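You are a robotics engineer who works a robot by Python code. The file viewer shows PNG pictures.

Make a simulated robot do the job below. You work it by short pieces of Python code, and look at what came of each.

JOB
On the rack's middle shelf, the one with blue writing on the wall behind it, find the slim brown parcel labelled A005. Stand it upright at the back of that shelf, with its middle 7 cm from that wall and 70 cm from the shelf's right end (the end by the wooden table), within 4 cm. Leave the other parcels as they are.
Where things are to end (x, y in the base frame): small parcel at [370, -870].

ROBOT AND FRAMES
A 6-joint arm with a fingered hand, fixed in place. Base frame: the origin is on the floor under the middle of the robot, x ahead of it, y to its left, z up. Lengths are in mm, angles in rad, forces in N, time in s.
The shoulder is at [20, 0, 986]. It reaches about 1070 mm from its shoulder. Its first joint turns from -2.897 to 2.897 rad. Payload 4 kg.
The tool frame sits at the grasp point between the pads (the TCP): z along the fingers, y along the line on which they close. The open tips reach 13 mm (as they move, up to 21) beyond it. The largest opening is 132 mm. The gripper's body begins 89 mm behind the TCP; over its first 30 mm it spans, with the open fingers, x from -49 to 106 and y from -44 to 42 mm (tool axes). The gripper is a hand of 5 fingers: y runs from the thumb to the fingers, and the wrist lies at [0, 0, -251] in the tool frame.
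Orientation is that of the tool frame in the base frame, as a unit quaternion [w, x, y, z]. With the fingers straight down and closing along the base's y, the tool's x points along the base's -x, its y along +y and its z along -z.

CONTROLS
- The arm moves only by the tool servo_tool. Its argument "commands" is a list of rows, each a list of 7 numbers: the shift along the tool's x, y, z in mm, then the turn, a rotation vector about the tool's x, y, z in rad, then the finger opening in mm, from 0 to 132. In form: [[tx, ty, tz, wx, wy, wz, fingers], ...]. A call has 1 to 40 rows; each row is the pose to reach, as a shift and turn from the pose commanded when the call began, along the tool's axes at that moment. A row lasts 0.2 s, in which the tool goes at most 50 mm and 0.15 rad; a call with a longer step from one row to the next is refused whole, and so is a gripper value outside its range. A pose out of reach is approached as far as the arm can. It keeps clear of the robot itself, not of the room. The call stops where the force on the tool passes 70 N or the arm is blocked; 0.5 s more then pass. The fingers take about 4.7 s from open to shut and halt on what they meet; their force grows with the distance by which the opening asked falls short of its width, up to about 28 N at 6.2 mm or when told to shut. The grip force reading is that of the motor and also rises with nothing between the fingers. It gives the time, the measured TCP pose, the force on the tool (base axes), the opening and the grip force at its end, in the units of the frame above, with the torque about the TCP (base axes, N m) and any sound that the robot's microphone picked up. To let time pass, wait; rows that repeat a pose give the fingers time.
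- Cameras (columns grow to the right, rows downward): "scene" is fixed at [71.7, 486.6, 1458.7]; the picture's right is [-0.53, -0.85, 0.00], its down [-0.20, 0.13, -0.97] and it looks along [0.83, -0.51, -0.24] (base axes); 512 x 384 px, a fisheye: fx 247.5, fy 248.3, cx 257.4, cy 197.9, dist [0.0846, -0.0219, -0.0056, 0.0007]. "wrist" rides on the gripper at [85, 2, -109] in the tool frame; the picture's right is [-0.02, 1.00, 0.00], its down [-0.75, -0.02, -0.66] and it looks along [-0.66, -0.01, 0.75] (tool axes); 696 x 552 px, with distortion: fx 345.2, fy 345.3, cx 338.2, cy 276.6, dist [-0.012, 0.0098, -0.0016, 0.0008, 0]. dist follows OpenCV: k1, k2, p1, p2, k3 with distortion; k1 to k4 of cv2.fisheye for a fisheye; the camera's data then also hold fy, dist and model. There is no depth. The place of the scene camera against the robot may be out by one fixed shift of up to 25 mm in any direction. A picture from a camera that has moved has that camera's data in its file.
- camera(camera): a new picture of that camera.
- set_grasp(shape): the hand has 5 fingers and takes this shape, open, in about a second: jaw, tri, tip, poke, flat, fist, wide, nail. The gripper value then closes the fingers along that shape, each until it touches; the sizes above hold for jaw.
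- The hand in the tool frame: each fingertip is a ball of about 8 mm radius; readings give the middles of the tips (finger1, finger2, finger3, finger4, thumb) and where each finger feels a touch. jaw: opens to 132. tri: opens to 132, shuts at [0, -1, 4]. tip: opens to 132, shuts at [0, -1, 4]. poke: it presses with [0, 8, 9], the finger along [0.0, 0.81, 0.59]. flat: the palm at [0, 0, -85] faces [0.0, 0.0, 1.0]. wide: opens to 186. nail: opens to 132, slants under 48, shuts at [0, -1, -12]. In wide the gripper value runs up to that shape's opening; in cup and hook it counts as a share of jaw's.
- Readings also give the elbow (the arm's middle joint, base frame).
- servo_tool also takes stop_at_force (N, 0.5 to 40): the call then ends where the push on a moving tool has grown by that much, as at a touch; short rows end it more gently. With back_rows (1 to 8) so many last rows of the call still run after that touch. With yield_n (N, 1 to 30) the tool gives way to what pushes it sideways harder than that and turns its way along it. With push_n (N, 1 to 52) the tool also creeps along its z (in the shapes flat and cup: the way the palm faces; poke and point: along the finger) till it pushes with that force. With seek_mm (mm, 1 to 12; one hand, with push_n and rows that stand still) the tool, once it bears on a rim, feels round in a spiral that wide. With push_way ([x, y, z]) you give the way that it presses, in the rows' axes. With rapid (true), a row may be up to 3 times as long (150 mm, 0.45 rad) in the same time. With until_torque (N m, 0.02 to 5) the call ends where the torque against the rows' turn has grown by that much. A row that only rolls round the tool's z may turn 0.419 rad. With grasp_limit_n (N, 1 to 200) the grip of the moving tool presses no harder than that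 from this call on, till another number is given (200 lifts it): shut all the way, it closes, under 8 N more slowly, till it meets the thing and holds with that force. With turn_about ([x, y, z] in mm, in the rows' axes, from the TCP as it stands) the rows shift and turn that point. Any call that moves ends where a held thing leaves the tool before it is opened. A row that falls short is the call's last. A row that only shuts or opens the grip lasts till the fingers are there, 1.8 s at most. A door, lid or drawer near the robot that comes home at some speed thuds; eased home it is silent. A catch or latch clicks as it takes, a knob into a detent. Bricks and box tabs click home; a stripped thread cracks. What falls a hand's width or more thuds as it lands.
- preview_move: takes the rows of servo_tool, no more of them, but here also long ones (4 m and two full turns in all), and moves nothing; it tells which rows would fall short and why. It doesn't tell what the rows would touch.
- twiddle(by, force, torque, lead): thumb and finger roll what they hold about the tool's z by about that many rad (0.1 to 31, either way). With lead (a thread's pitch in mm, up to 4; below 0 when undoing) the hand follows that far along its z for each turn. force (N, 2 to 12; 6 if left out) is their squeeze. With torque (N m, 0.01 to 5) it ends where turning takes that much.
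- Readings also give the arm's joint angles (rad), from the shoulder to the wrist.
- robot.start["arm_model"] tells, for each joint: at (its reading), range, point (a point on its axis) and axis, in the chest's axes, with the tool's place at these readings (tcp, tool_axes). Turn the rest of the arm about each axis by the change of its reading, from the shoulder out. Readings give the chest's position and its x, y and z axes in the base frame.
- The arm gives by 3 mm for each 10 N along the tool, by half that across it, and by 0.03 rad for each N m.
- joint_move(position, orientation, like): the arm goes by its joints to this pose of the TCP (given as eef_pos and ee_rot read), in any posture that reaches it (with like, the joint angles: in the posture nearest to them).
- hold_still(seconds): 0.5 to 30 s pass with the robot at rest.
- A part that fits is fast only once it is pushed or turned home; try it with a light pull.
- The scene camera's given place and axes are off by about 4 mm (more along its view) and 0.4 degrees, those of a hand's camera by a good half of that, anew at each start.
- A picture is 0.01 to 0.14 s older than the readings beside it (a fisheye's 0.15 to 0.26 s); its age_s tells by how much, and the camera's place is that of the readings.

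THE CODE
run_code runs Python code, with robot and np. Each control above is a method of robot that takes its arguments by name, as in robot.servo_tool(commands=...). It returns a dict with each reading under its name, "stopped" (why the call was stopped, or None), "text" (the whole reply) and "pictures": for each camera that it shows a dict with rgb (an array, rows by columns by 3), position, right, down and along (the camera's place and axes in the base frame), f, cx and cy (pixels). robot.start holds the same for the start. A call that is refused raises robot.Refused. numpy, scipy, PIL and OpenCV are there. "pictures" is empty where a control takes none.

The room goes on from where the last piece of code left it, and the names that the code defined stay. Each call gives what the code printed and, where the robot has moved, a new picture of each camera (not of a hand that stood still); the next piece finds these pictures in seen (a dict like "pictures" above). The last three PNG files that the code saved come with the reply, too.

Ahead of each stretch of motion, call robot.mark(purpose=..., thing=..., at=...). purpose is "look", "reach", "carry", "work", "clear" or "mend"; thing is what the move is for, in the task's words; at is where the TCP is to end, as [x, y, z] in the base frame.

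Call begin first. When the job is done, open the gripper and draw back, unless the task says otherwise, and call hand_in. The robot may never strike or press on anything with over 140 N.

Request:
begin()

```text
The code runs in /workdir/runs/start0.
clock: 0.0
eef_pos: [118.6, -533.7, 1167.5]
ee_rot: [0.0, 0.0, 1.0, 0.0]
contact_force: [-0.3, -0.1, 0.1]
moment: [0.05, -0.03, -0.01]
opening: 131.8
grasp_force: 0.1
shape: jaw
fingertips: [[35.0, 73.6, 4.6], [12.2, 73.4, 5.3], [-12.5, 73.4, 5.5], [-35.2, 73.8, 4.7], [-0.2, -76.3, 2.7]]
joint angles: [1.531, 0.447, 0.0, 1.124, -1.187, 1.571, -1.915]
elbow: [28.1, -233.5, 1376.9]
chest position: [-0.6, -0.3, 986.0]
chest axes: [[1.0, 0.0002, 0.0], [-0.0002, 1.0, 0.0], [0.0, 0.0, 1.0]]
at 0 s; pictures: scene, wrist
```

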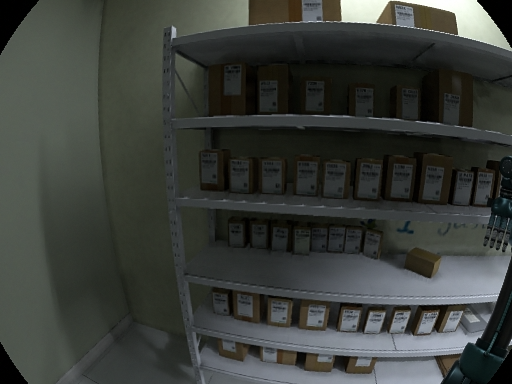

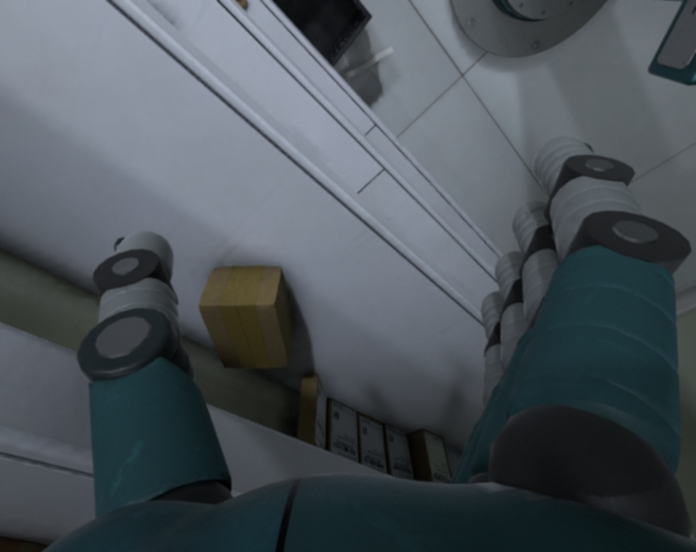

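```python
import numpy as np, cv2
from PIL import Image
s=robot.start
for k,v in s.items():
    if k!='pictures': print(k, v)
for k,p in s['pictures'].items():
    print(k,{a:b for a,b in p.items() if a!='rgb'})
sc=s['pictures']['scene']['rgb']; wr=s['pictures']['wrist']['rgb']
def up(img,box=None,f=3,gamma=0.6):
    if box: img=img[box[1]:box[3],box[0]:box[2]]
    im=(255*(img/255.)**gamma).astype(np.uint8)
    return cv2.resize(im,None,fx=f,fy=f,interpolation=cv2.INTER_CUBIC)
Image.fromarray(up(sc,None,3)).save('a.png')
Image.fromarray(up(sc,(330,190,512,330),7)).save('b.png')
Image.fromarray(up(wr,None,2)).save('c.png')
```

```text
stopped None
text clock: 0.0
eef_pos: [118.6, -533.7, 1167.5]
ee_rot: [0.0, 0.0, 1.0, 0.0]
contact_force: [-0.3, -0.1, 0.1]
moment: [0.05, -0.03, -0.01]
opening: 131.8
grasp_force: 0.1
shape: jaw
fingertips: [[35.0, 73.6, 4.6], [12.2, 73.4, 5.3], [-12.5, 73.4, 5.5], [-35.2, 73.8, 4.7], [-0.2, -76.3, 2.7]]
joint angles: [1.531, 0.447, 0.0, 1.124, -1.187, 1.571, -1.915]
elbow: [28.1, -233.5, 1376.9]
chest position: [-0.6, -0.3, 986.0]
chest axes: [[1.0, 0.0002, 0.0], [-0.0002, 1.0, 0.0], [0.0, 0.0, 1.0]]
clock 0.0
eef_pos [118.6, -533.7, 1167.5]
ee_rot [0.0, 0.0, 1.0, 0.0]
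contact_force [-0.3, -0.1, 0.1]
moment [0.05, -0.03, -0.01]
opening 131.8
grasp_force 0.1
shape jaw
fingertips [[35.0, 73.6, 4.6], [12.2, 73.4, 5.3], [-12.5, 73.4, 5.5], [-35.2, 73.8, 4.7], [-0.2, -76.3, 2.7]]
joint angles [1.531, 0.447, 0.0, 1.124, -1.187, 1.571, -1.915]
elbow [28.1, -233.5, 1376.9]
chest position [-0.6, -0.3, 986.0]
chest axes [[1.0, 0.0002, 0.0], [-0.0002, 1.0, 0.0], [0.0, 0.0, 1.0]]
arm_model {'at': [1.53065, 0.44646, 0.0, 1.12452, -1.18665, 1.5708, -1.91498], 'range': [[-2.86234, 2.86234], [-1.46608, 2.05949], [0.0, 0.0], [0.03491, 2.56563], [-1.46608, 1.46608], [-2.00713, 2.00713], [-3.00197, 3.00197]], 'point': [[20.0, 0.0, -176.1], [20.0, 0.0, 0.0], [22.4, -58.9, 123.0], [29.3, -232.5, 392.7], [40.3, -505.5, 433.0], [119.5, -533.9, 433.0], [119.5, -533.9, 363.0]], 'axis': [[0.0, 0.0, -1.0], [0.9992, 0.0401, 0.0], [0.0, 0.0, 0.0], [0.9992, 0.0401, 0.0], [0.0, 0.0002, -1.0], [0.3372, 0.9414, 0.0001], [0.0, 0.0001, -1.0]], 'slides': [False, False, False, False, False, False, False], 'tcp': [119.5, -533.9, 181.7], 'tool_axes': [[-1.0, -0.0002, 0.0], [-0.0002, 1.0, 0.0001], [0.0, 0.0001, -1.0]]}
scene {'position': array([  71.7,  486.6, 1458.7]), 'right': array([-0.5267, -0.85  ,  0.    ]), 'down': array([-0.2041,  0.1265, -0.9707]), 'along': array([ 0.8252, -0.5113, -0.2402]), 'f': 247.5, 'cx': 257.4, 'cy': 197.9, 'fy': 248.3, 'dist': array([ 0.0846, -0.0219, -0.0056,  0.0007]), 'model': 'fisheye', 'age_s': 0.185}
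wrist {'position': array([  32.1, -531.5, 1275. ]), 'right': array([ 0.0199,  0.9998, -0.0014]), 'down': array([ 0.7517, -0.0141,  0.6594]), 'along': array([ 0.6592, -0.0141, -0.7518]), 'f': 345.2, 'cx': 338.2, 'cy': 276.6, 'fy': 345.3, 'dist': array([-0.012 ,  0.0098, -0.0016,  0.0008,  0.    ]), 'model': 'radial', 'age_s': 0.023}
at 0 s; pictures: a.png, b.png, c.png
```

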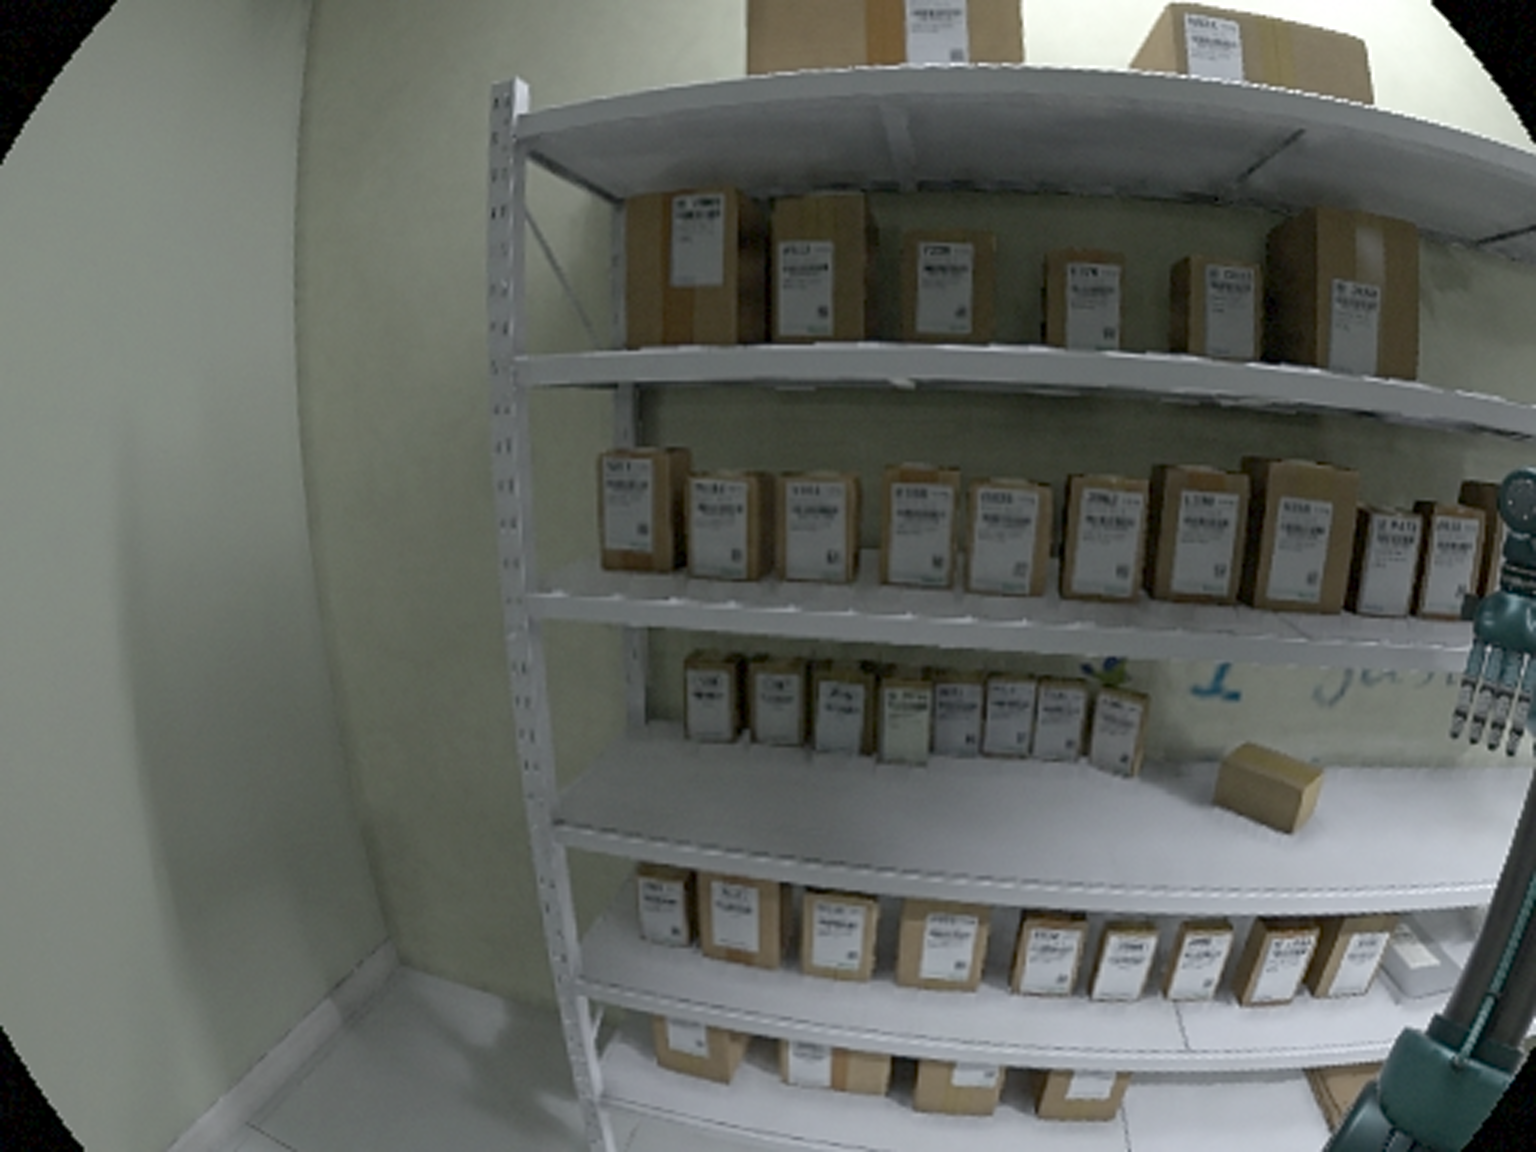

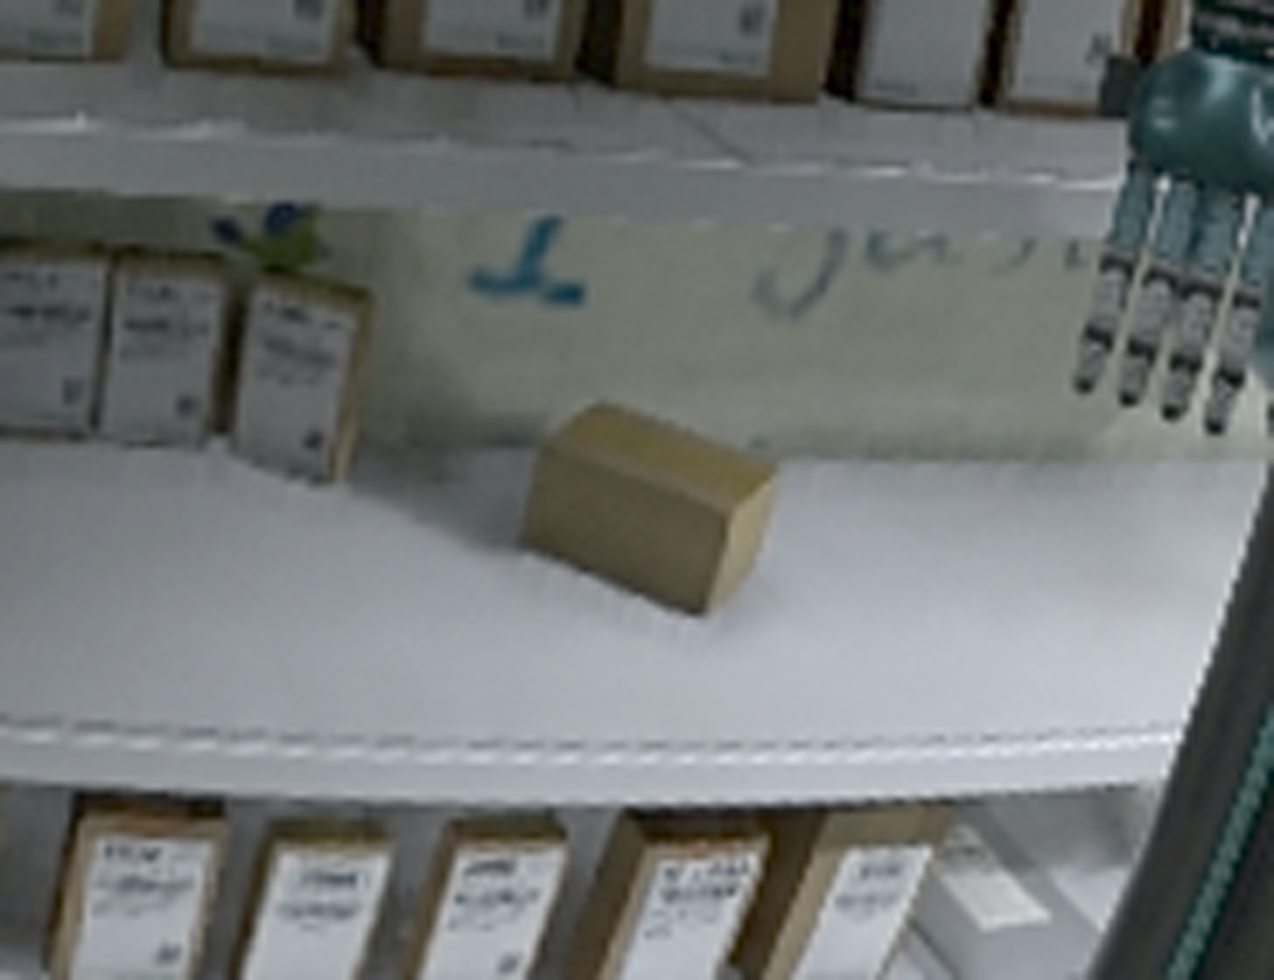

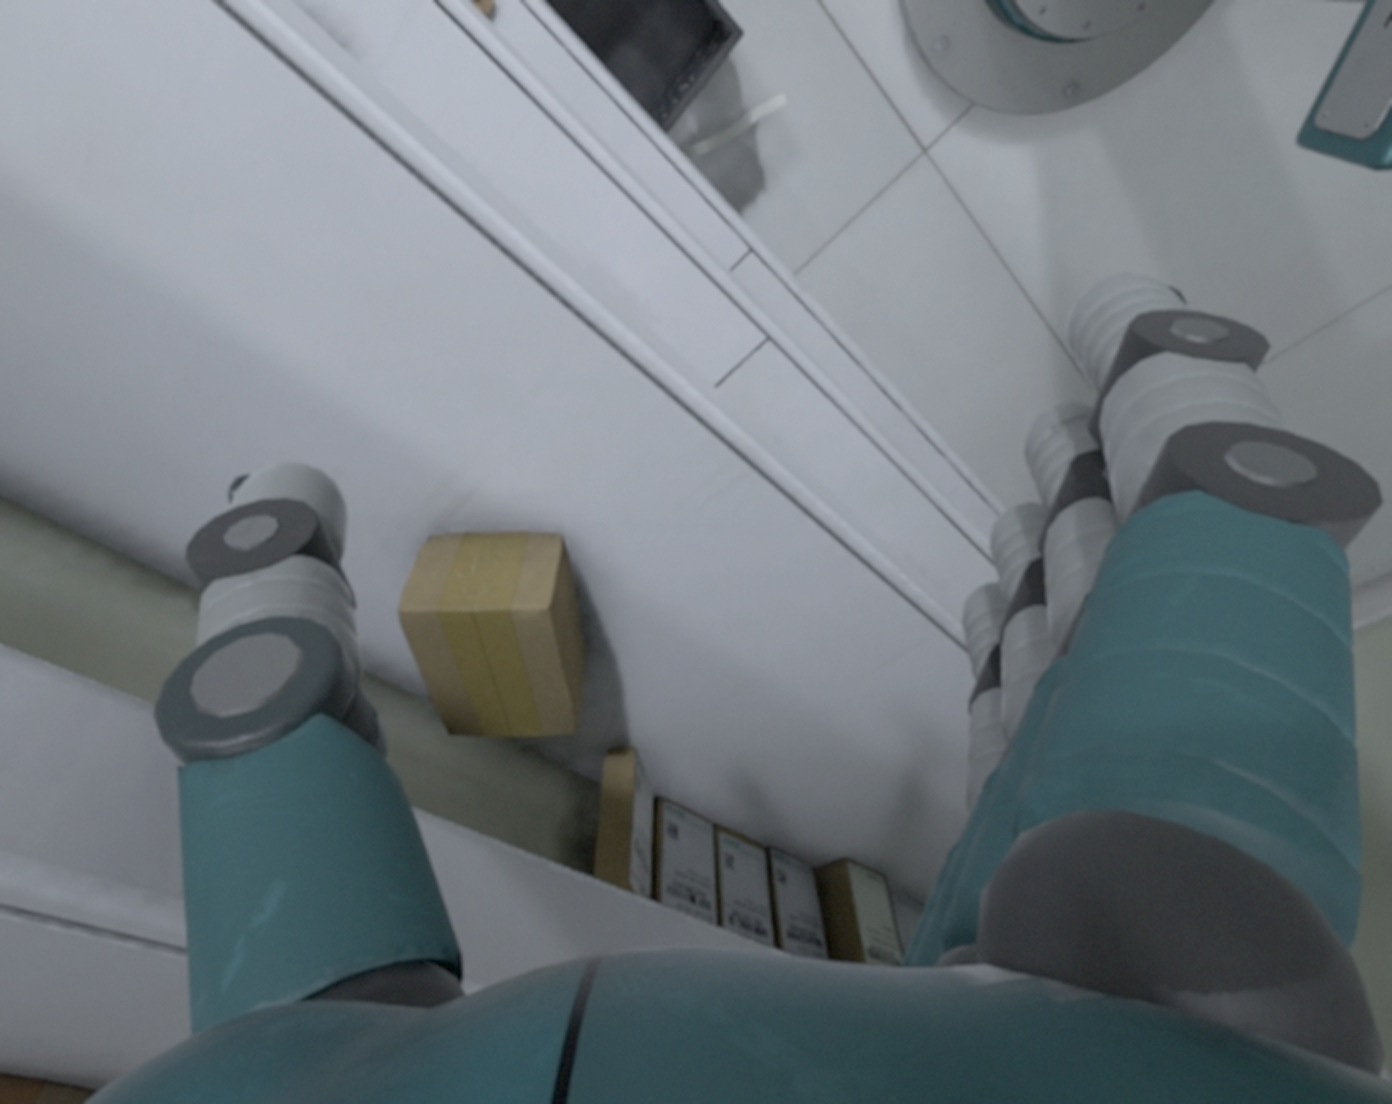

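```python
from scipy.spatial.transform import Rotation as R, Slerp
def K(p): return np.array([[p['f'],0,p['cx']],[0,p.get('fy',p['f']),p['cy']],[0,0,1.]])
def Rc(p): return np.array([p['right'],p['down'],p['along']]).T
def ray(p,uv):
    uv=np.array(uv,float).reshape(-1,1,2)
    if p.get('model')=='fisheye': n=cv2.fisheye.undistortPoints(uv,K(p),np.array(p['dist'],float))
    else: n=cv2.undistortPoints(uv,K(p),np.array(p['dist'],float))
    n=n.reshape(-1,2); d=np.c_[n,np.ones(len(n))]@Rc(p).T
    d/=np.linalg.norm(d,axis=1)[:,None]
    return d[0] if len(d)==1 else d
def proj(p,X):
    X=np.array(X,float).reshape(-1,3); c=(X-p['position'])@Rc(p)
    if p.get('model')=='fisheye': uv,_=cv2.fisheye.projectPoints(c.reshape(-1,1,3),np.zeros(3),np.zeros(3),K(p),np.array(p['dist'],float))
    else: uv,_=cv2.projectPoints(c.reshape(-1,1,3),np.zeros(3),np.zeros(3),K(p),np.array(p['dist'],float))
    uv=uv.reshape(-1,2)
    return uv[0] if len(uv)==1 else uv
def tri(*obs):
    A=np.zeros((3,3));b=np.zeros(3);L=[]
    for p,uv in obs:
        d=ray(p,uv);M=np.eye(3)-np.outer(d,d);A+=M;b+=M@p['position'];L.append((M,p['position']))
    X=np.linalg.solve(A,b)
    return X.round(1),[round(float(np.linalg.norm(M@(X-o))),1) for M,o in L]
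def onz(p,uv,z):
    d=ray(p,uv);return (p['position']+d*(z-p['position'][2])/d[2]).round(1)
S0=s['pictures']['scene'];W0=s['pictures']['wrist']
# average several for noise
acc=[robot.camera(camera='scene')['pictures']['scene']['rgb'].astype(float) for i in range(6)]
scav=np.mean(acc,0).astype(np.uint8)
acc=[robot.camera(camera='wrist')['pictures']['wrist']['rgb'].astype(float) for i in range(4)]
wrav=np.mean(acc,0).astype(np.uint8)
b=lambda x,y:(330+(x+.5)/7-.5,190+(y+.5)/7-.5)
c=lambda x,y:((x+.5)/2-.5,(y+.5)/2-.5)
print('box top near-left',tri((S0,b(730,512)),(W0,c(549,609))))
print('box top near-right',tri((S0,b(780,464)),(W0,c(400,609))))
print('box bottom near-left',tri((S0,b(706,614)),(W0,c(562,535))))
print('box top far-left',tri((S0,b(543,447)),(W0,c(575,734))))
print('box top far-right',tri((S0,b(603,402)),(W0,c(449,733))))
print('slim bottom front right',tri((S0,b(328,484)),(W0,c(633,748))))
Image.fromarray(up(scav,(345,215,395,270),18)).save('a.png')
Image.fromarray(up(wrav,(280,360,460,490),7)[::-1,::-1]).save('b.png')
```

```text
box top near-left (array([ 367.8, -625.5,  951.4]), [2.9, 2.9])
box top near-right (array([ 367.9, -727.6,  950.9]), [3.9, 3.9])
box bottom near-left (array([ 364.7, -625.6,  877.2]), [3.2, 3.2])
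box top far-left (array([ 509.6, -624.3,  950.4]), [0.4, 0.4])
box top far-right (array([ 510.1, -728. ,  951. ]), [2.0, 2.0])
slim bottom front right (array([ 652.8, -590.2,  874.3]), [2.5, 2.5])
at 0 s; pictures: a.png, b.png
```

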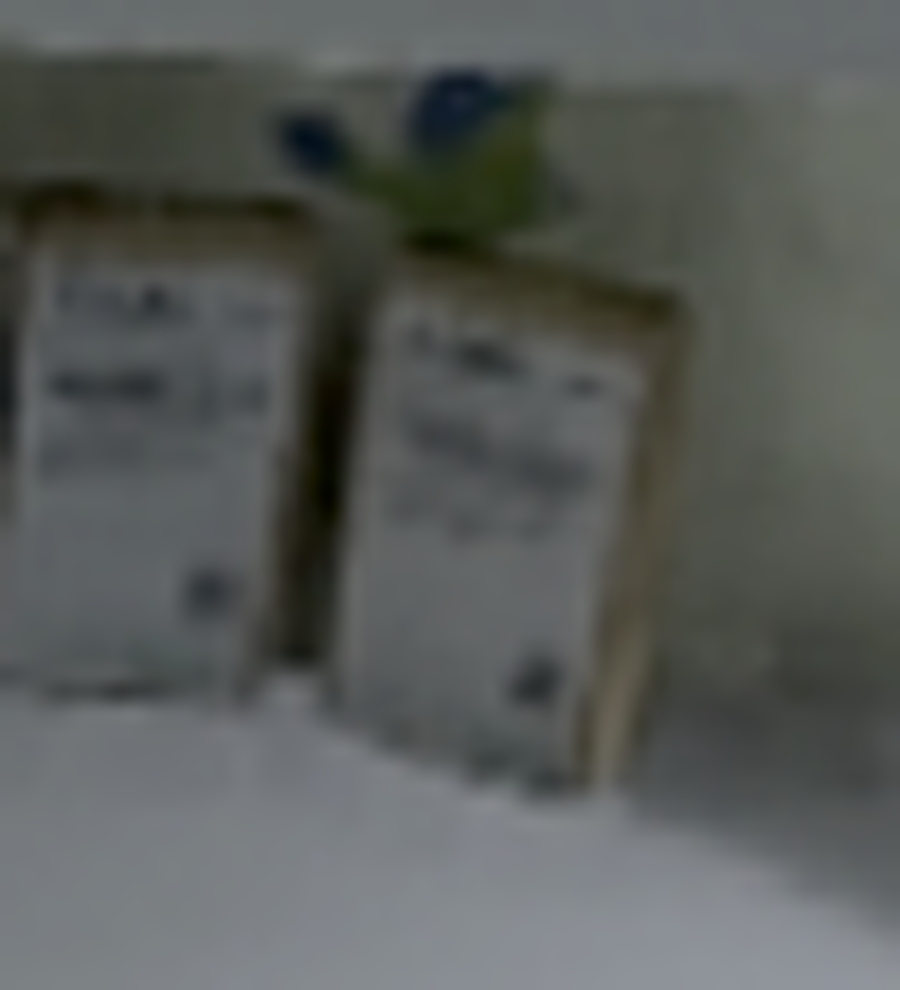

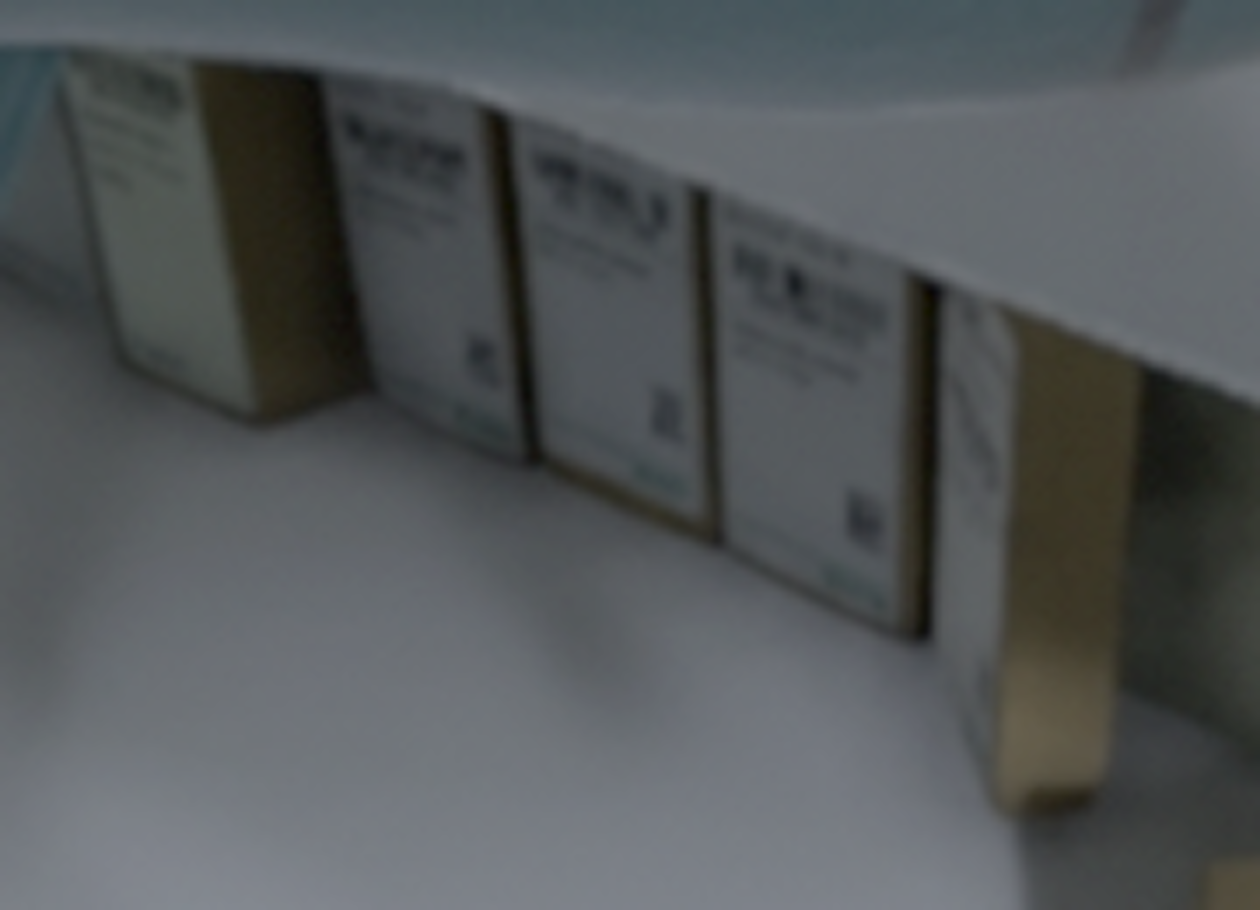

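```python
def topmap(p,img,z,x0=-200,x1=1200,y0=-1200,y1=200,res=1.4,gamma=0.6):
    # picture: up = +x, left = +y
    xs=np.arange(x1,x0,-res);ys=np.arange(y1,y0,-res)
    X,Y=np.meshgrid(xs,ys,indexing='ij')
    P=np.c_[X.ravel(),Y.ravel(),np.full(X.size,z)]
    uv=proj(p,P); cz=(P-p['position'])@p['along']; uv[cz<=10]=-100
    uv=uv.reshape(X.shape+(2,)).astype(np.float32)
    o=cv2.remap((255*(img/255.)**gamma).astype(np.uint8),uv[...,0],uv[...,1],cv2.INTER_CUBIC)
    for x in range(int(np.ceil(x0/100)*100),x1+1,100):
        r=int((x1-x)/res);cv2.line(o,(0,r),(o.shape[1],r),(255,255,0),1);cv2.putText(o,f'x{x}',(2,r-2),0,0.4,(255,0,0),1)
    for y in range(int(np.ceil(y0/100)*100),y1+1,100):
        r=int((y1-y)/res);cv2.line(o,(r,0),(r,o.shape[0]),(255,255,0),1);cv2.putText(o,f'{y}',(r+2,12),0,0.4,(255,0,0),1)
    cv2.circle(o,(int((y1+870)/res),int((x1-370)/res)),int(40/res),(255,0,0),2)
    return o
Image.fromarray(topmap(S0,scav,875)).save('a.png')
Image.fromarray(topmap(W0,wrav,875)).save('b.png')
```

```text
at 0 s; pictures: a.png, b.png
```

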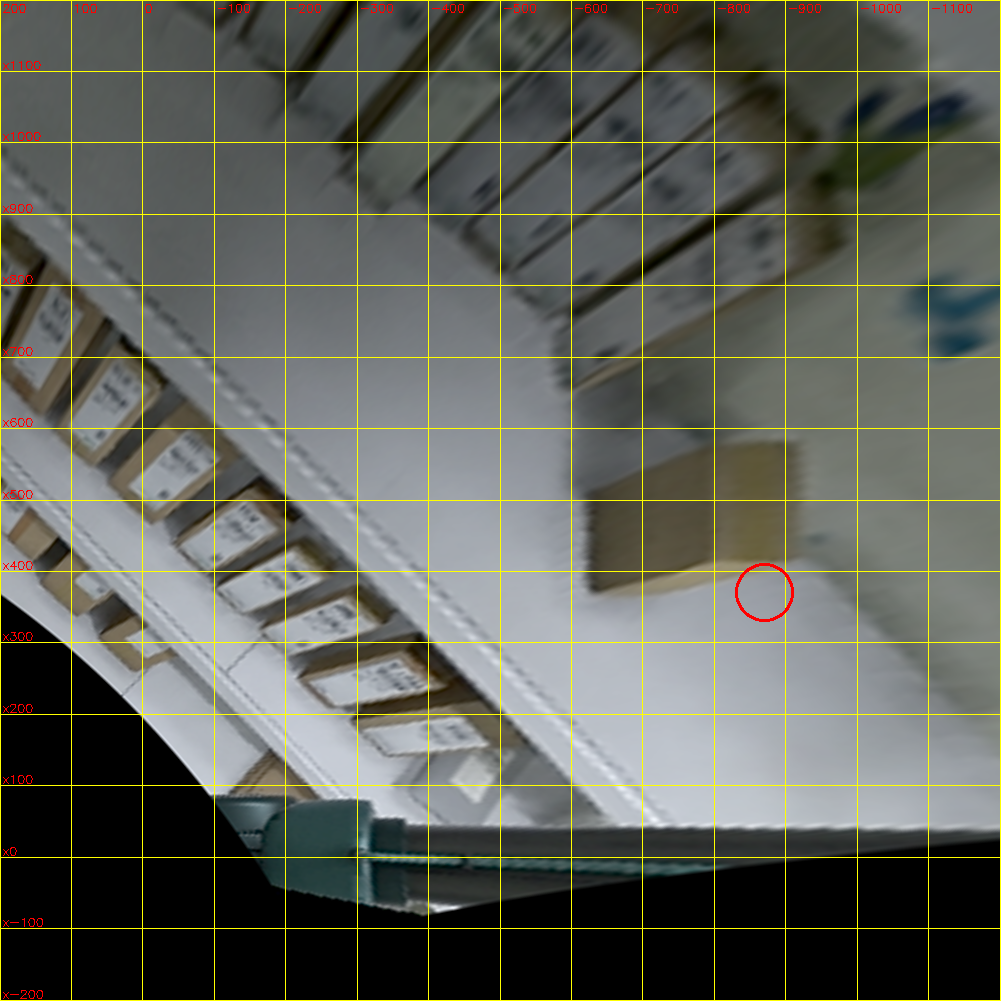

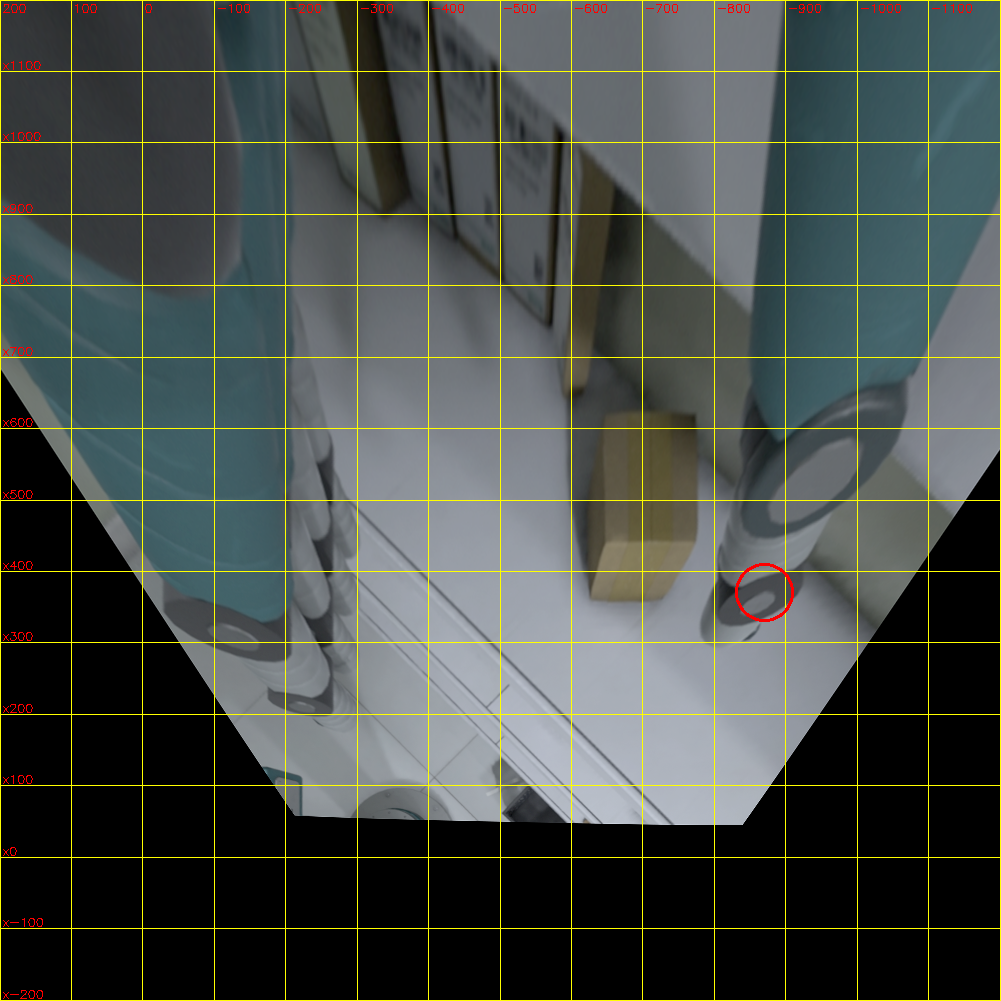

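```python
def grid(img,box,f,step=10,gamma=0.6):
    o=up(img,box,f,gamma).copy()
    for x in range((box[0]//step+1)*step,box[2],step):
        X=int((x-box[0]+.5)*f);cv2.line(o,(X,0),(X,8),(255,255,0),1);cv2.putText(o,str(x),(X-10,20),0,0.35,(255,255,0),1)
    for y in range((box[1]//step+1)*step,box[3],step):
        Y=int((y-box[1]+.5)*f);cv2.line(o,(0,Y),(8,Y),(255,255,0),1);cv2.putText(o,str(y),(10,Y+4),0,0.35,(255,255,0),1)
    return o
# front edge (dark seam on top of beam) in the wrist image
for q in [(218,0),(600,333),(960,648)]: print('front',onz(W0,c(*q),875))
for q in [(0,492),(190,585),(370,675),(590,778)]: print('wall',onz(W0,c(*q),875))
a=lambda x,y:((x+.5)/3-.5,(y+.5)/3-.5)
for q in [(560,825),(900,868),(1200,888),(1480,886)]: print('front s',onz(S0,a(*q),875))
for q in [(800,459),(1000,461),(1250,461),(470,446)]: print('wall s',onz(S0,b(*q),875))
def onplane(p,uv,n,dd):
    d=ray(p,uv);n=np.array(n,float);return (p['position']+d*(dd-n@p['position'])/(n@d)).round(1)
U=np.array([1,-1,0])/2**.5;V=np.array([1,1,0])/2**.5
for q in [(540,597),(540,618),(900,617),(900,643),(1200,632),(1200,659),(1450,647),(1450,671)]: print('upper',onplane(S0,a(*q),U,555))
for q in [(560,825),(560,846),(900,872),(900,897),(1200,893),(1200,915)]: print('mid',onplane(S0,a(*q),U,555))
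for q in [(0,645),(180,712),(420,812),(650,900),(790,955)]: print('upper edge wrist',onplane(W0,c(*q),U,555),onplane(W0,c(*q),U,945))
for q in [(0,860),(180,905),(0,910),(180,950)]: print('upper edge wrist2',onplane(W0,c(*q),U,555),onplane(W0,c(*q),U,945))
Image.fromarray(grid(wrav,(0,230,300,552),4)).save('a.png')
```

```text
front [  46.  -740.6  875. ]
front [ 205.3 -581.8  875. ]
front [ 497.6 -293.1  875. ]
wall [  315.8 -1025.    875. ]
wall [ 409.7 -933.4  875. ]
wall [ 525.6 -823.2  875. ]
wall [ 704.  -639.5  875. ]
front s [1037.5  260.6  875. ]
front s [694.9 -99.5 875. ]
front s [ 403.6 -386.1  875. ]
front s [  66.9 -704.3  875. ]
wall s [ 407.5 -941.5  875. ]
wall s [  265.8 -1082.6   875. ]
wall s [   57.  -1282.8   875. ]
wall s [ 616.  -741.5  875. ]
upper [1040.4  255.5 1221.7]
upper [1042.3  257.4 1192.2]
upper [ 704.   -80.9 1224.8]
upper [ 703.   -81.9 1192.9]
upper [ 452.3 -332.6 1227.4]
upper [ 448.7 -336.2 1194.7]
upper [ 201.4 -583.5 1225.2]
upper [ 195.2 -589.6 1194.1]
mid [1044.   259.1  871.1]
mid [1047.4  262.5  832.9]
mid [689.7 -95.2 873.2]
mid [687.6 -97.3 832.1]
mid [ 400.8 -384.1  869.2]
mid [ 394.3 -390.6  832.8]
upper edge wrist [ 126.2 -658.7 1190.9] [ 360.7 -975.7  981.4]
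upper edge wrist [ 148.2 -636.7 1190.2] [ 437.7 -898.8  978.7]
upper edge wrist [ 187.8 -597.  1191.1] [ 576.  -760.4  982.1]
upper edge wrist [ 241.2 -543.7 1190.4] [ 762.3 -574.1  979.7]
upper edge wrist [ 286.1 -498.8 1190.5] [ 919.2 -417.2  979.8]
upper edge wrist2 [ 141.1 -643.8 1224.1] [ 412.8 -923.7 1097.2]
upper edge wrist2 [ 160.5 -624.4 1223.6] [ 480.4 -856.  1095.6]
upper edge wrist2 [ 144.1 -640.8 1230.7] [ 423.2 -913.3 1120.2]
upper edge wrist2 [ 162.9 -622.  1230.3] [ 488.9 -847.5 1118.8]
at 0 s; pictures: a.png
```

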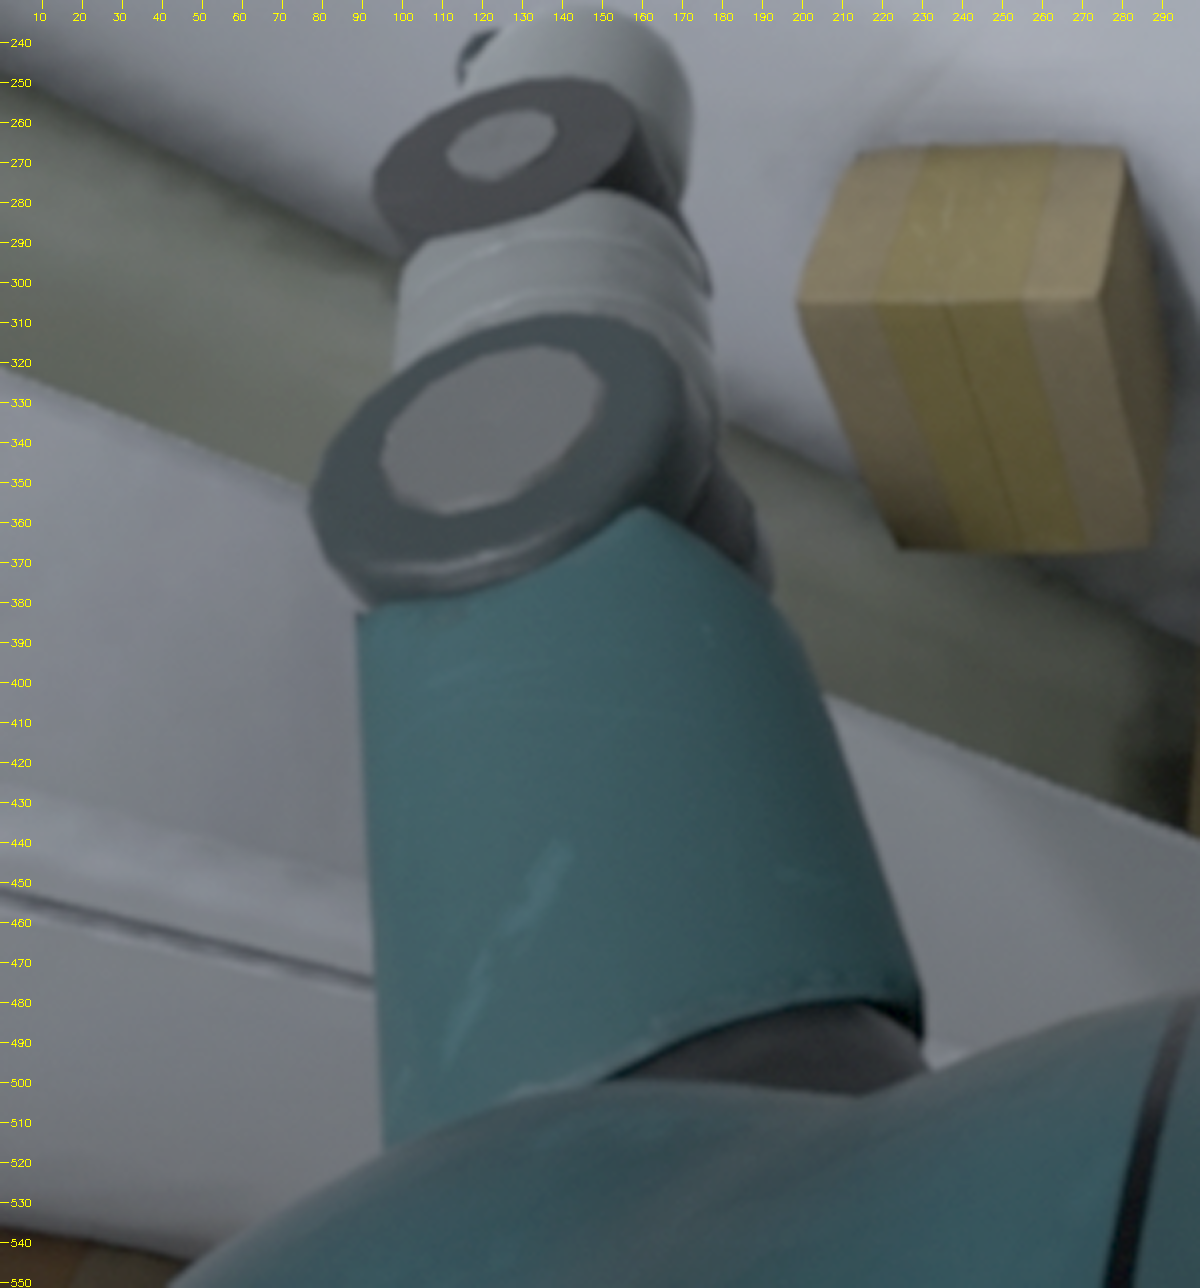

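```python
from scipy.optimize import least_squares, minimize
am=s['arm_model'];CH=np.array(s['chest position'])
idx=[0,1,3,4,5,6]
AT=np.array(am['at'])[idx];RG=np.array(am['range'])[idx];PT=np.array(am['point'])[idx]+CH;AX=np.array(am['axis'])[idx];AX/=np.linalg.norm(AX,axis=1)[:,None]
T0p=np.array(am['tcp'])+CH;T0R=np.array(am['tool_axes']).T
def rod(a,t):
    Kx=np.array([[0,-a[2],a[1]],[a[2],0,-a[0]],[-a[1],a[0],0]]);return np.eye(3)+np.sin(t)*Kx+(1-np.cos(t))*Kx@Kx
def fk(q,full=False):
    Rm=np.eye(3);t=np.zeros(3);P=[];Ts=[]
    for i in range(6):
        P.append(Rm@PT[i]+t)
        r=rod(AX[i],q[i]-AT[i]);t=t+Rm@(PT[i]-r@PT[i]);Rm=Rm@r;Ts.append((Rm,t))
    if full: return Rm@T0p+t,Rm@T0R,np.array(P),Ts
    return Rm@T0p+t,Rm@T0R
def ori(az,pitch,roll=0):
    az,pitch=np.radians([az,pitch])
    z=np.array([np.cos(az)*np.cos(pitch),np.sin(az)*np.cos(pitch),-np.sin(pitch)])
    y=np.array([np.sin(az),-np.cos(az),0]);x=np.cross(y,z)
    return np.array([x,y,z]).T@rod([0,0,1],np.radians(roll))
def ik(p,Rm,q0=None):
    if q0 is None:q0=np.array([0.9,1.0,1.0,-0.5,0,1.57])
    def f(q):
        a_,b_=fk(q);return np.r_[a_-p,300*R.from_matrix(b_@Rm.T).as_rotvec()]
    r=least_squares(f,np.clip(q0,RG[:,0]+1e-4,RG[:,1]-1e-4),bounds=(RG[:,0],RG[:,1]))
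    return r.x,np.linalg.norm(r.fun)
uvz=lambda P:np.c_[np.atleast_2d(P)@U,np.atleast_2d(P)@V,np.atleast_2d(P)[:,2]].round(0)
e=lambda x,y:(345+(x+.5)/18-.5,215+(y+.5)/18-.5)
bl=onz(S0,e(328,715),875);br=onz(S0,e(575,808),875);print(bl,br,onz(S0,e(622,790),875))
n=np.cross(bl-br,[0,0,1]);n/=np.linalg.norm(n)
print('top',onplane(S0,e(380,268),n,n@br),onplane(S0,e(655,335),n,n@br))
np.set_printoptions(suppress=True,precision=3,linewidth=150)
for p,az,pi in [((678,-600,965),7,15),((678,-600,965),7,20),((678,-600,965),7,25),((678,-600,965),7,30),((620,-607,985),7,20),((620,-607,990),7,25),((620,-607,995),7,30),((355,-860,965),-30,20),((355,-860,965),-25,25),((355,-860,965),-45,20),((570,-490,1020),-30,5)]:
    q,er=ik(np.array(p,float),ori(az,pi));P=fk(q,True)[2]
    print(p,az,pi,q,round(er,1),uvz(P[2:5]).tolist())
```

```text
[ 733.1 -578.2  875. ] [ 650.8 -586.4  875. ] [ 648.1 -607.4  875. ]
top [ 737.4 -577.8 1014.3] [ 651.  -586.4 1019.2]
(678, -600, 965) 7 15 [ 1.087  1.266  0.609 -1.15   0.145  1.283] 0.0 [[440.0, -119.0, 1084.0], [700.0, -200.0, 1040.0], [754.0, -136.0, 1030.0]]
(678, -600, 965) 7 20 [ 1.077  1.256  0.565 -1.128  0.25   1.33 ] 0.0 [[440.0, -115.0, 1088.0], [703.0, -194.0, 1060.0], [758.0, -131.0, 1051.0]]
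(678, -600, 965) 7 25 [ 1.067  1.272  0.461 -1.126  0.371  1.409] 0.0 [[443.0, -111.0, 1081.0], [708.0, -187.0, 1077.0], [763.0, -124.0, 1071.0]]
(678, -600, 965) 7 30 [ 1.055  1.299  0.335 -1.136  0.496  1.5  ] 3.0 [[447.0, -106.0, 1069.0], [712.0, -179.0, 1092.0], [766.0, -115.0, 1090.0]]
(620, -607, 985) 7 20 [ 1.154  1.135  0.798 -1.174  0.225  1.216] 0.0 [[414.0, -141.0, 1142.0], [666.0, -238.0, 1082.0], [722.0, -177.0, 1071.0]]
(620, -607, 990) 7 25 [ 1.142  1.12   0.747 -1.151  0.33   1.272] 0.0 [[414.0, -136.0, 1148.0], [670.0, -231.0, 1106.0], [727.0, -170.0, 1096.0]]
(620, -607, 995) 7 30 [ 1.129  1.124  0.66  -1.146  0.446  1.347] 0.0 [[416.0, -130.0, 1146.0], [676.0, -223.0, 1128.0], [734.0, -162.0, 1121.0]]
(355, -860, 965) -30 20 [ 1.482  1.153  0.795 -0.886  0.12   1.262] 0.0 [[345.0, -264.0, 1134.0], [551.0, -436.0, 1071.0], [631.0, -418.0, 1051.0]]
(355, -860, 965) -25 25 [ 1.496  1.339  0.297 -1.033  0.403  1.509] 0.7 [[356.0, -281.0, 1051.0], [565.0, -461.0, 1074.0], [645.0, -434.0, 1071.0]]
(355, -860, 965) -45 20 [ 1.396  0.984  1.162 -0.575 -0.132  1.251] 0.0 [[342.0, -217.0, 1204.0], [548.0, -361.0, 1089.0], [623.0, -357.0, 1051.0]]
(570, -490, 1020) -30 5 [ 0.938  0.641  2.037 -0.69  -0.89   0.962] 0.0 [[315.0, -33.0, 1326.0], [471.0, -57.0, 1100.0], [508.0, -8.0, 1042.0]]
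at 0 s; pictures: none, as the robot has not moved
```

```python
def hand_spheres(o):
    S=[]
    for x in(-37,0,37):
        S+=[(x,o/2+8,5,10),(x,o/2*0.7+26,-25,13),(x,o/2*0.4+34,-55,15),(x,30,-95,16),(x,-28,-100,18),(x,28,-130,18),(x,-28,-130,18)]
    S+=[(0,-o/2-10,3,11),(0,-o/2*0.7-28,-25,14),(0,-o/2*0.4-34,-55,16)]
    S+=[(85,2,-112,28),(0,0,-160,48),(0,0,-200,42),(0,0,-251,50)]
    return np.array(S,float)
def boxd(P,cen,half,az):
    d=np.abs((P-cen)@rod([0,0,1],np.radians(az)))-half
    return np.linalg.norm(np.maximum(d,0),axis=1)+np.minimum(d.max(1),0)
OB={'lower':(U*750+[0,0,438],np.array([200,1500,438]),-45),
    'upper':(U*750+[0,0,1690],np.array([200,1500,500]),-45),
    'wall':(U*1051+[0,0,1000],np.array([100,1500,1000]),-45),
    'box':(np.array([437,-676,913]),np.array([74,53,39]),0),
    'row':(U*940+V*520+[0,0,950],np.array([20,400,80]),-45),
    'slim':(np.array([693,-596,946]),np.array([44,14,72]),6),
    'col':(np.array([20,0,520]),np.array([80,80,520]),0)}
def spheres(q,o,extra=None):
    p,Rm,P,Ts=fk(q,True);H=hand_spheres(o)
    if extra is not None:H=np.r_[H,extra]
    S=[np.c_[H[:,:3]@Rm.T+p,H[:,3]]]
    fo=Ts[2][0]@np.array([0,0,40.3])
    for A,B,r,n_ in((P[1]+(P[2]-P[1])*0.6,P[2],45,3),(P[2]+fo,P[3],45,7),(P[3],P[4],45,3)):
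        S.append(np.c_[np.linspace(A,B,n_),np.full(n_,r)])
    S.append([[*P[2],65],[*P[3],58]])
    return np.vstack(S)
def clear(q,o,extra=None,skip=()):
    S=spheres(q,o,extra)
    return {k:(boxd(S[:,:3],*v)-S[:,3]).min() for k,v in OB.items() if k not in skip}
def report(Q,O,extra=None,skip=()):
    for q,o in zip(Q,O):
        p,Rm=fk(q);z=Rm[:,2]
        print(p.round(0),'az %.0f pit %.0f'%(np.degrees(np.arctan2(z[1],z[0])),-np.degrees(np.arcsin(z[2]))),q.round(2),round(o),{k:int(v) for k,v in clear(q,o,extra,skip).items() if v<90})
from scipy.special import comb
def bez(C,t):
    C=np.array(C,float);n=len(C)-1;t=np.array(t)[:,None];return sum(comb(n,i)*t**i*(1-t)**(n-i)*C[i] for i in range(n+1))
for p,az,pi in [((570,-490,1010),-25,10),((575,-500,1005),-25,12),((580,-510,1000),-22,12)]:
    q,er=ik(np.array(p,float),ori(az,pi));report([q],[100])
print(clear(AT,132))
```

```text
[ 570. -490. 1010.] az -25 pit 10 [ 0.98  0.64  2.   -0.74 -0.71  0.93] 100 {'lower': 86, 'upper': 48, 'box': 79}
[ 575. -500. 1005.] az -25 pit 12 [ 0.97  0.64  1.95 -0.69 -0.66  0.98] 100 {'lower': 81, 'upper': 42, 'box': 71, 'slim': 83}
[ 580. -510. 1000.] az -22 pit 12 [ 1.01  0.68  1.9  -0.76 -0.6   0.93] 100 {'lower': 76, 'upper': 41, 'box': 59, 'slim': 71}
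{'lower': np.float64(279.7391811558918), 'upper': np.float64(21.70897681143822), 'wall': np.float64(422.7089768114382), 'box': np.float64(313.005083739268), 'row': np.float64(593.7939455053136), 'slim': np.float64(518.1065854097411), 'col': np.float64(146.2115697336329)}
at 0 s; pictures: none, as the robot has not moved
```

```python
qL,_=ik(np.array((570,-500,1005.)),ori(-22,11))
tt=np.linspace(0,1,26)
def path1(x): return bez([AT,*x.reshape(-1,6),qL],tt)
def cost1(x):
    Q=path1(x);cst=0
    Pp=np.array([fk(q)[0] for q in Q])
    cst+=25*(np.diff(Q,axis=0)**2*np.array([3,3,2,1,1,0.6])).sum()+25*((np.diff(Pp,axis=0)/200)**2).sum()
    for t,q in zip(tt,Q):
        m=min(60,20+t*500,42+(1-t)*200)
        for k,v in clear(q,132-32*t).items(): cst+=0.02*max(0,m+(25 if k=='col' else 0)-v)**2
        cst+=500*(np.maximum(0,RG[:,0]+0.15-q)**2+np.maximum(0,q-RG[:,1]+0.15)**2).sum()
    return cst
x0=np.linspace(AT,qL,5)[1:-1].copy();x0[:,1]-=0.4;x0[:,2]+=0.5
import time;t0=time.time()
r=minimize(cost1,x0.ravel(),method='L-BFGS-B',options=dict(maxiter=60));print(r.fun,time.time()-t0)
X1=r.x;report(path1(X1),132-32*tt)
```

```text
23.571247717798027 19.810889959335327
[ 119. -534. 1168.] az 90 pit 90 [ 1.53  0.45  1.12 -1.19  1.57 -1.91] 132 {'upper': 21}
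[ 110. -516. 1150.] az 39 pit 85 [ 1.58  0.42  1.23 -1.19  1.5  -1.79] 131 {'upper': 43}
[ 109. -501. 1133.] az 36 pit 80 [ 1.61  0.4   1.33 -1.19  1.43 -1.66] 129 {'upper': 58}
[ 114. -488. 1116.] az 32 pit 76 [ 1.64  0.39  1.41 -1.19  1.35 -1.53] 128 {'upper': 68}
[ 124. -478. 1100.] az 29 pit 71 [ 1.66  0.39  1.49 -1.19  1.28 -1.41] 127 {'upper': 75}
[ 137. -471. 1086.] az 27 pit 66 [ 1.67  0.39  1.55 -1.18  1.2  -1.29] 126 {'upper': 78}
[ 153. -466. 1072.] az 24 pit 62 [ 1.67  0.4   1.61 -1.18  1.12 -1.18] 124 {'upper': 70}
[ 172. -463. 1059.] az 22 pit 58 [ 1.67  0.41  1.67 -1.17  1.03 -1.06] 123 {'upper': 65}
[ 192. -462. 1048.] az 20 pit 54 [ 1.66  0.43  1.71 -1.16  0.95 -0.95] 122 {'upper': 61}
[ 214. -462. 1037.] az 17 pit 50 [ 1.64  0.45  1.75 -1.15  0.86 -0.84] 120 {'upper': 58}
[ 237. -463. 1028.] az 15 pit 47 [ 1.62  0.46  1.79 -1.14  0.78 -0.73] 119 {'upper': 60}
[ 260. -464. 1019.] az 13 pit 44 [ 1.59  0.48  1.82 -1.13  0.69 -0.62] 118 {'upper': 66}
[ 284. -467. 1011.] az 11 pit 41 [ 1.56  0.5   1.85 -1.12  0.6  -0.51] 117 {'upper': 65}
[ 309. -469. 1004.] az 9 pit 38 [ 1.53  0.52  1.87 -1.1   0.51 -0.4 ] 115 {'lower': 85, 'upper': 66}
[ 333. -471.  998.] az 7 pit 36 [ 1.5   0.54  1.9  -1.09  0.42 -0.29] 114 {'lower': 73, 'upper': 67}
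[ 357. -474.  993.] az 4 pit 33 [ 1.46  0.55  1.92 -1.08  0.33 -0.19] 113 {'lower': 66, 'upper': 65, 'box': 86}
[ 381. -476.  989.] az 2 pit 31 [ 1.42  0.57  1.93 -1.06  0.23 -0.08] 112 {'lower': 64, 'upper': 61, 'box': 77}
[ 405. -478.  985.] az -0 pit 29 [ 1.38  0.58  1.95 -1.04  0.14  0.02] 110 {'lower': 64, 'upper': 59, 'box': 70}
[ 428. -480.  983.] az -3 pit 27 [ 1.34  0.6   1.96 -1.02  0.05  0.13] 109 {'lower': 66, 'upper': 60, 'box': 65}
[ 450. -483.  982.] az -6 pit 25 [ 1.29  0.61  1.96 -1.   -0.05  0.23] 108 {'lower': 69, 'upper': 61, 'box': 62}
[ 472. -485.  982.] az -8 pit 23 [ 1.25  0.62  1.97 -0.98 -0.14  0.34] 106 {'lower': 74, 'upper': 61, 'box': 60}
[ 493. -488.  984.] az -11 pit 21 [ 1.2   0.63  1.97 -0.95 -0.24  0.45] 105 {'lower': 78, 'upper': 60, 'box': 59}
[ 513. -490.  987.] az -14 pit 19 [ 1.16  0.64  1.97 -0.92 -0.33  0.56] 104 {'lower': 76, 'upper': 59, 'box': 59}
[ 533. -493.  991.] az -16 pit 17 [ 1.11  0.65  1.97 -0.89 -0.43  0.67] 103 {'lower': 76, 'upper': 57, 'box': 60}
[ 552. -497.  997.] az -19 pit 14 [ 1.07  0.66  1.96 -0.85 -0.53  0.78] 101 {'lower': 77, 'upper': 53, 'box': 63}
[ 570. -500. 1005.] az -22 pit 11 [ 1.02  0.67  1.94 -0.8  -0.62  0.89] 100 {'lower': 81, 'upper': 49, 'box': 68, 'slim': 85}
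at 0 s; pictures: none, as the robot has not moved
```

```python
def overlay(p,img,S,box,f):
    o=up(img,box,f).copy()
    for x in S:
        d=x[:3]-p['position'];d/=np.linalg.norm(d);e1=np.cross(d,[0,0,1]);e1/=np.linalg.norm(e1);e2=np.cross(d,e1)
        th=np.linspace(0,2*np.pi,24)[:,None]
        uv=(proj(p,x[:3]+x[3]*(np.cos(th)*e1+np.sin(th)*e2))-box[:2]+.5)*f
        cv2.polylines(o,[uv.astype(np.int32)],True,(255,80,80),1)
    return o
Image.fromarray(np.hstack([overlay(S0,scav,spheres(AT,132),(440,130,512,290),7),up(scav,(440,130,512,290),7)])).save('a.png')
def quatR(q): return R.from_quat([q[1],q[2],q[3],q[0]]).as_matrix()
cmd=[np.array(s['eef_pos'],float),quatR(s['ee_rot'])]
def timed(P,Rs,O,vmax=38,wmax=0.135,omax=6,ramp=(3,3)):
    P=np.array(P);RR=R.from_matrix(np.array(Rs));O=np.array(O,float)
    ds=np.maximum.reduce([np.linalg.norm(np.diff(P,axis=0),axis=1)/vmax,(RR[:-1].inv()*RR[1:]).magnitude()/wmax,np.abs(np.diff(O))/omax])+1e-9
    Sx=np.r_[0,np.cumsum(ds)]
    for n in range(2,200):
        w=np.minimum(1,np.minimum((np.arange(n)+1)/(ramp[0]+.5),(n-np.arange(n))/(ramp[1]+.5)))
        if w.sum()>=Sx[-1]:break
    si=np.minimum(np.cumsum(w)/w.sum()*Sx[-1],Sx[-1])
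    return np.array([np.interp(si,Sx,P[:,i]) for i in range(3)]).T,Slerp(Sx,RR)(si).as_matrix(),np.interp(si,Sx,O)
def rows(P,Rs,O):
    out=[];prev=np.zeros(3)
    for p,Rm,o in zip(P,Rs,O):
        w=R.from_matrix(cmd[1].T@Rm).as_rotvec();n=np.linalg.norm(w)
        if n>1e-6:
            w2=w-2*np.pi*w/n
            if np.linalg.norm(w2-prev)<np.linalg.norm(w-prev):w=w2
        prev=w
        out.append([float(x) for x in [*(cmd[1].T@(p-cmd[0])),*w,o]])
    return out
def go(T,**kw):
    r=robot.servo_tool(commands=rows(*T),**kw)
    if r['stopped']: cmd[0],cmd[1]=np.array(r['eef_pos'],float),quatR(r['ee_rot'])
    else: cmd[0],cmd[1]=np.array(T[0][-1],float),np.array(T[1][-1])
    print(r['text']);return r
t2=np.linspace(0,1,200);Q=path1f=bez([AT,*X1.reshape(-1,6),qL],t2)
F=[fk(q) for q in Q]
T1=timed([f[0] for f in F],[f[1] for f in F],131.8-31.8*t2)
print(len(T1[0]));print(robot.preview_move(commands=rows(*T1))['text'])
```

```text
29
every row is in reach
fingertips at the last pose, as now bent (base frame): [[554.0, -573.0, 1038.0], [550.0, -571.0, 1016.0], [546.0, -570.0, 992.0], [542.0, -568.0, 969.0], [602.0, -431.0, 1004.0]]
at 0 s; pictures: scene, wrist, a.png
```

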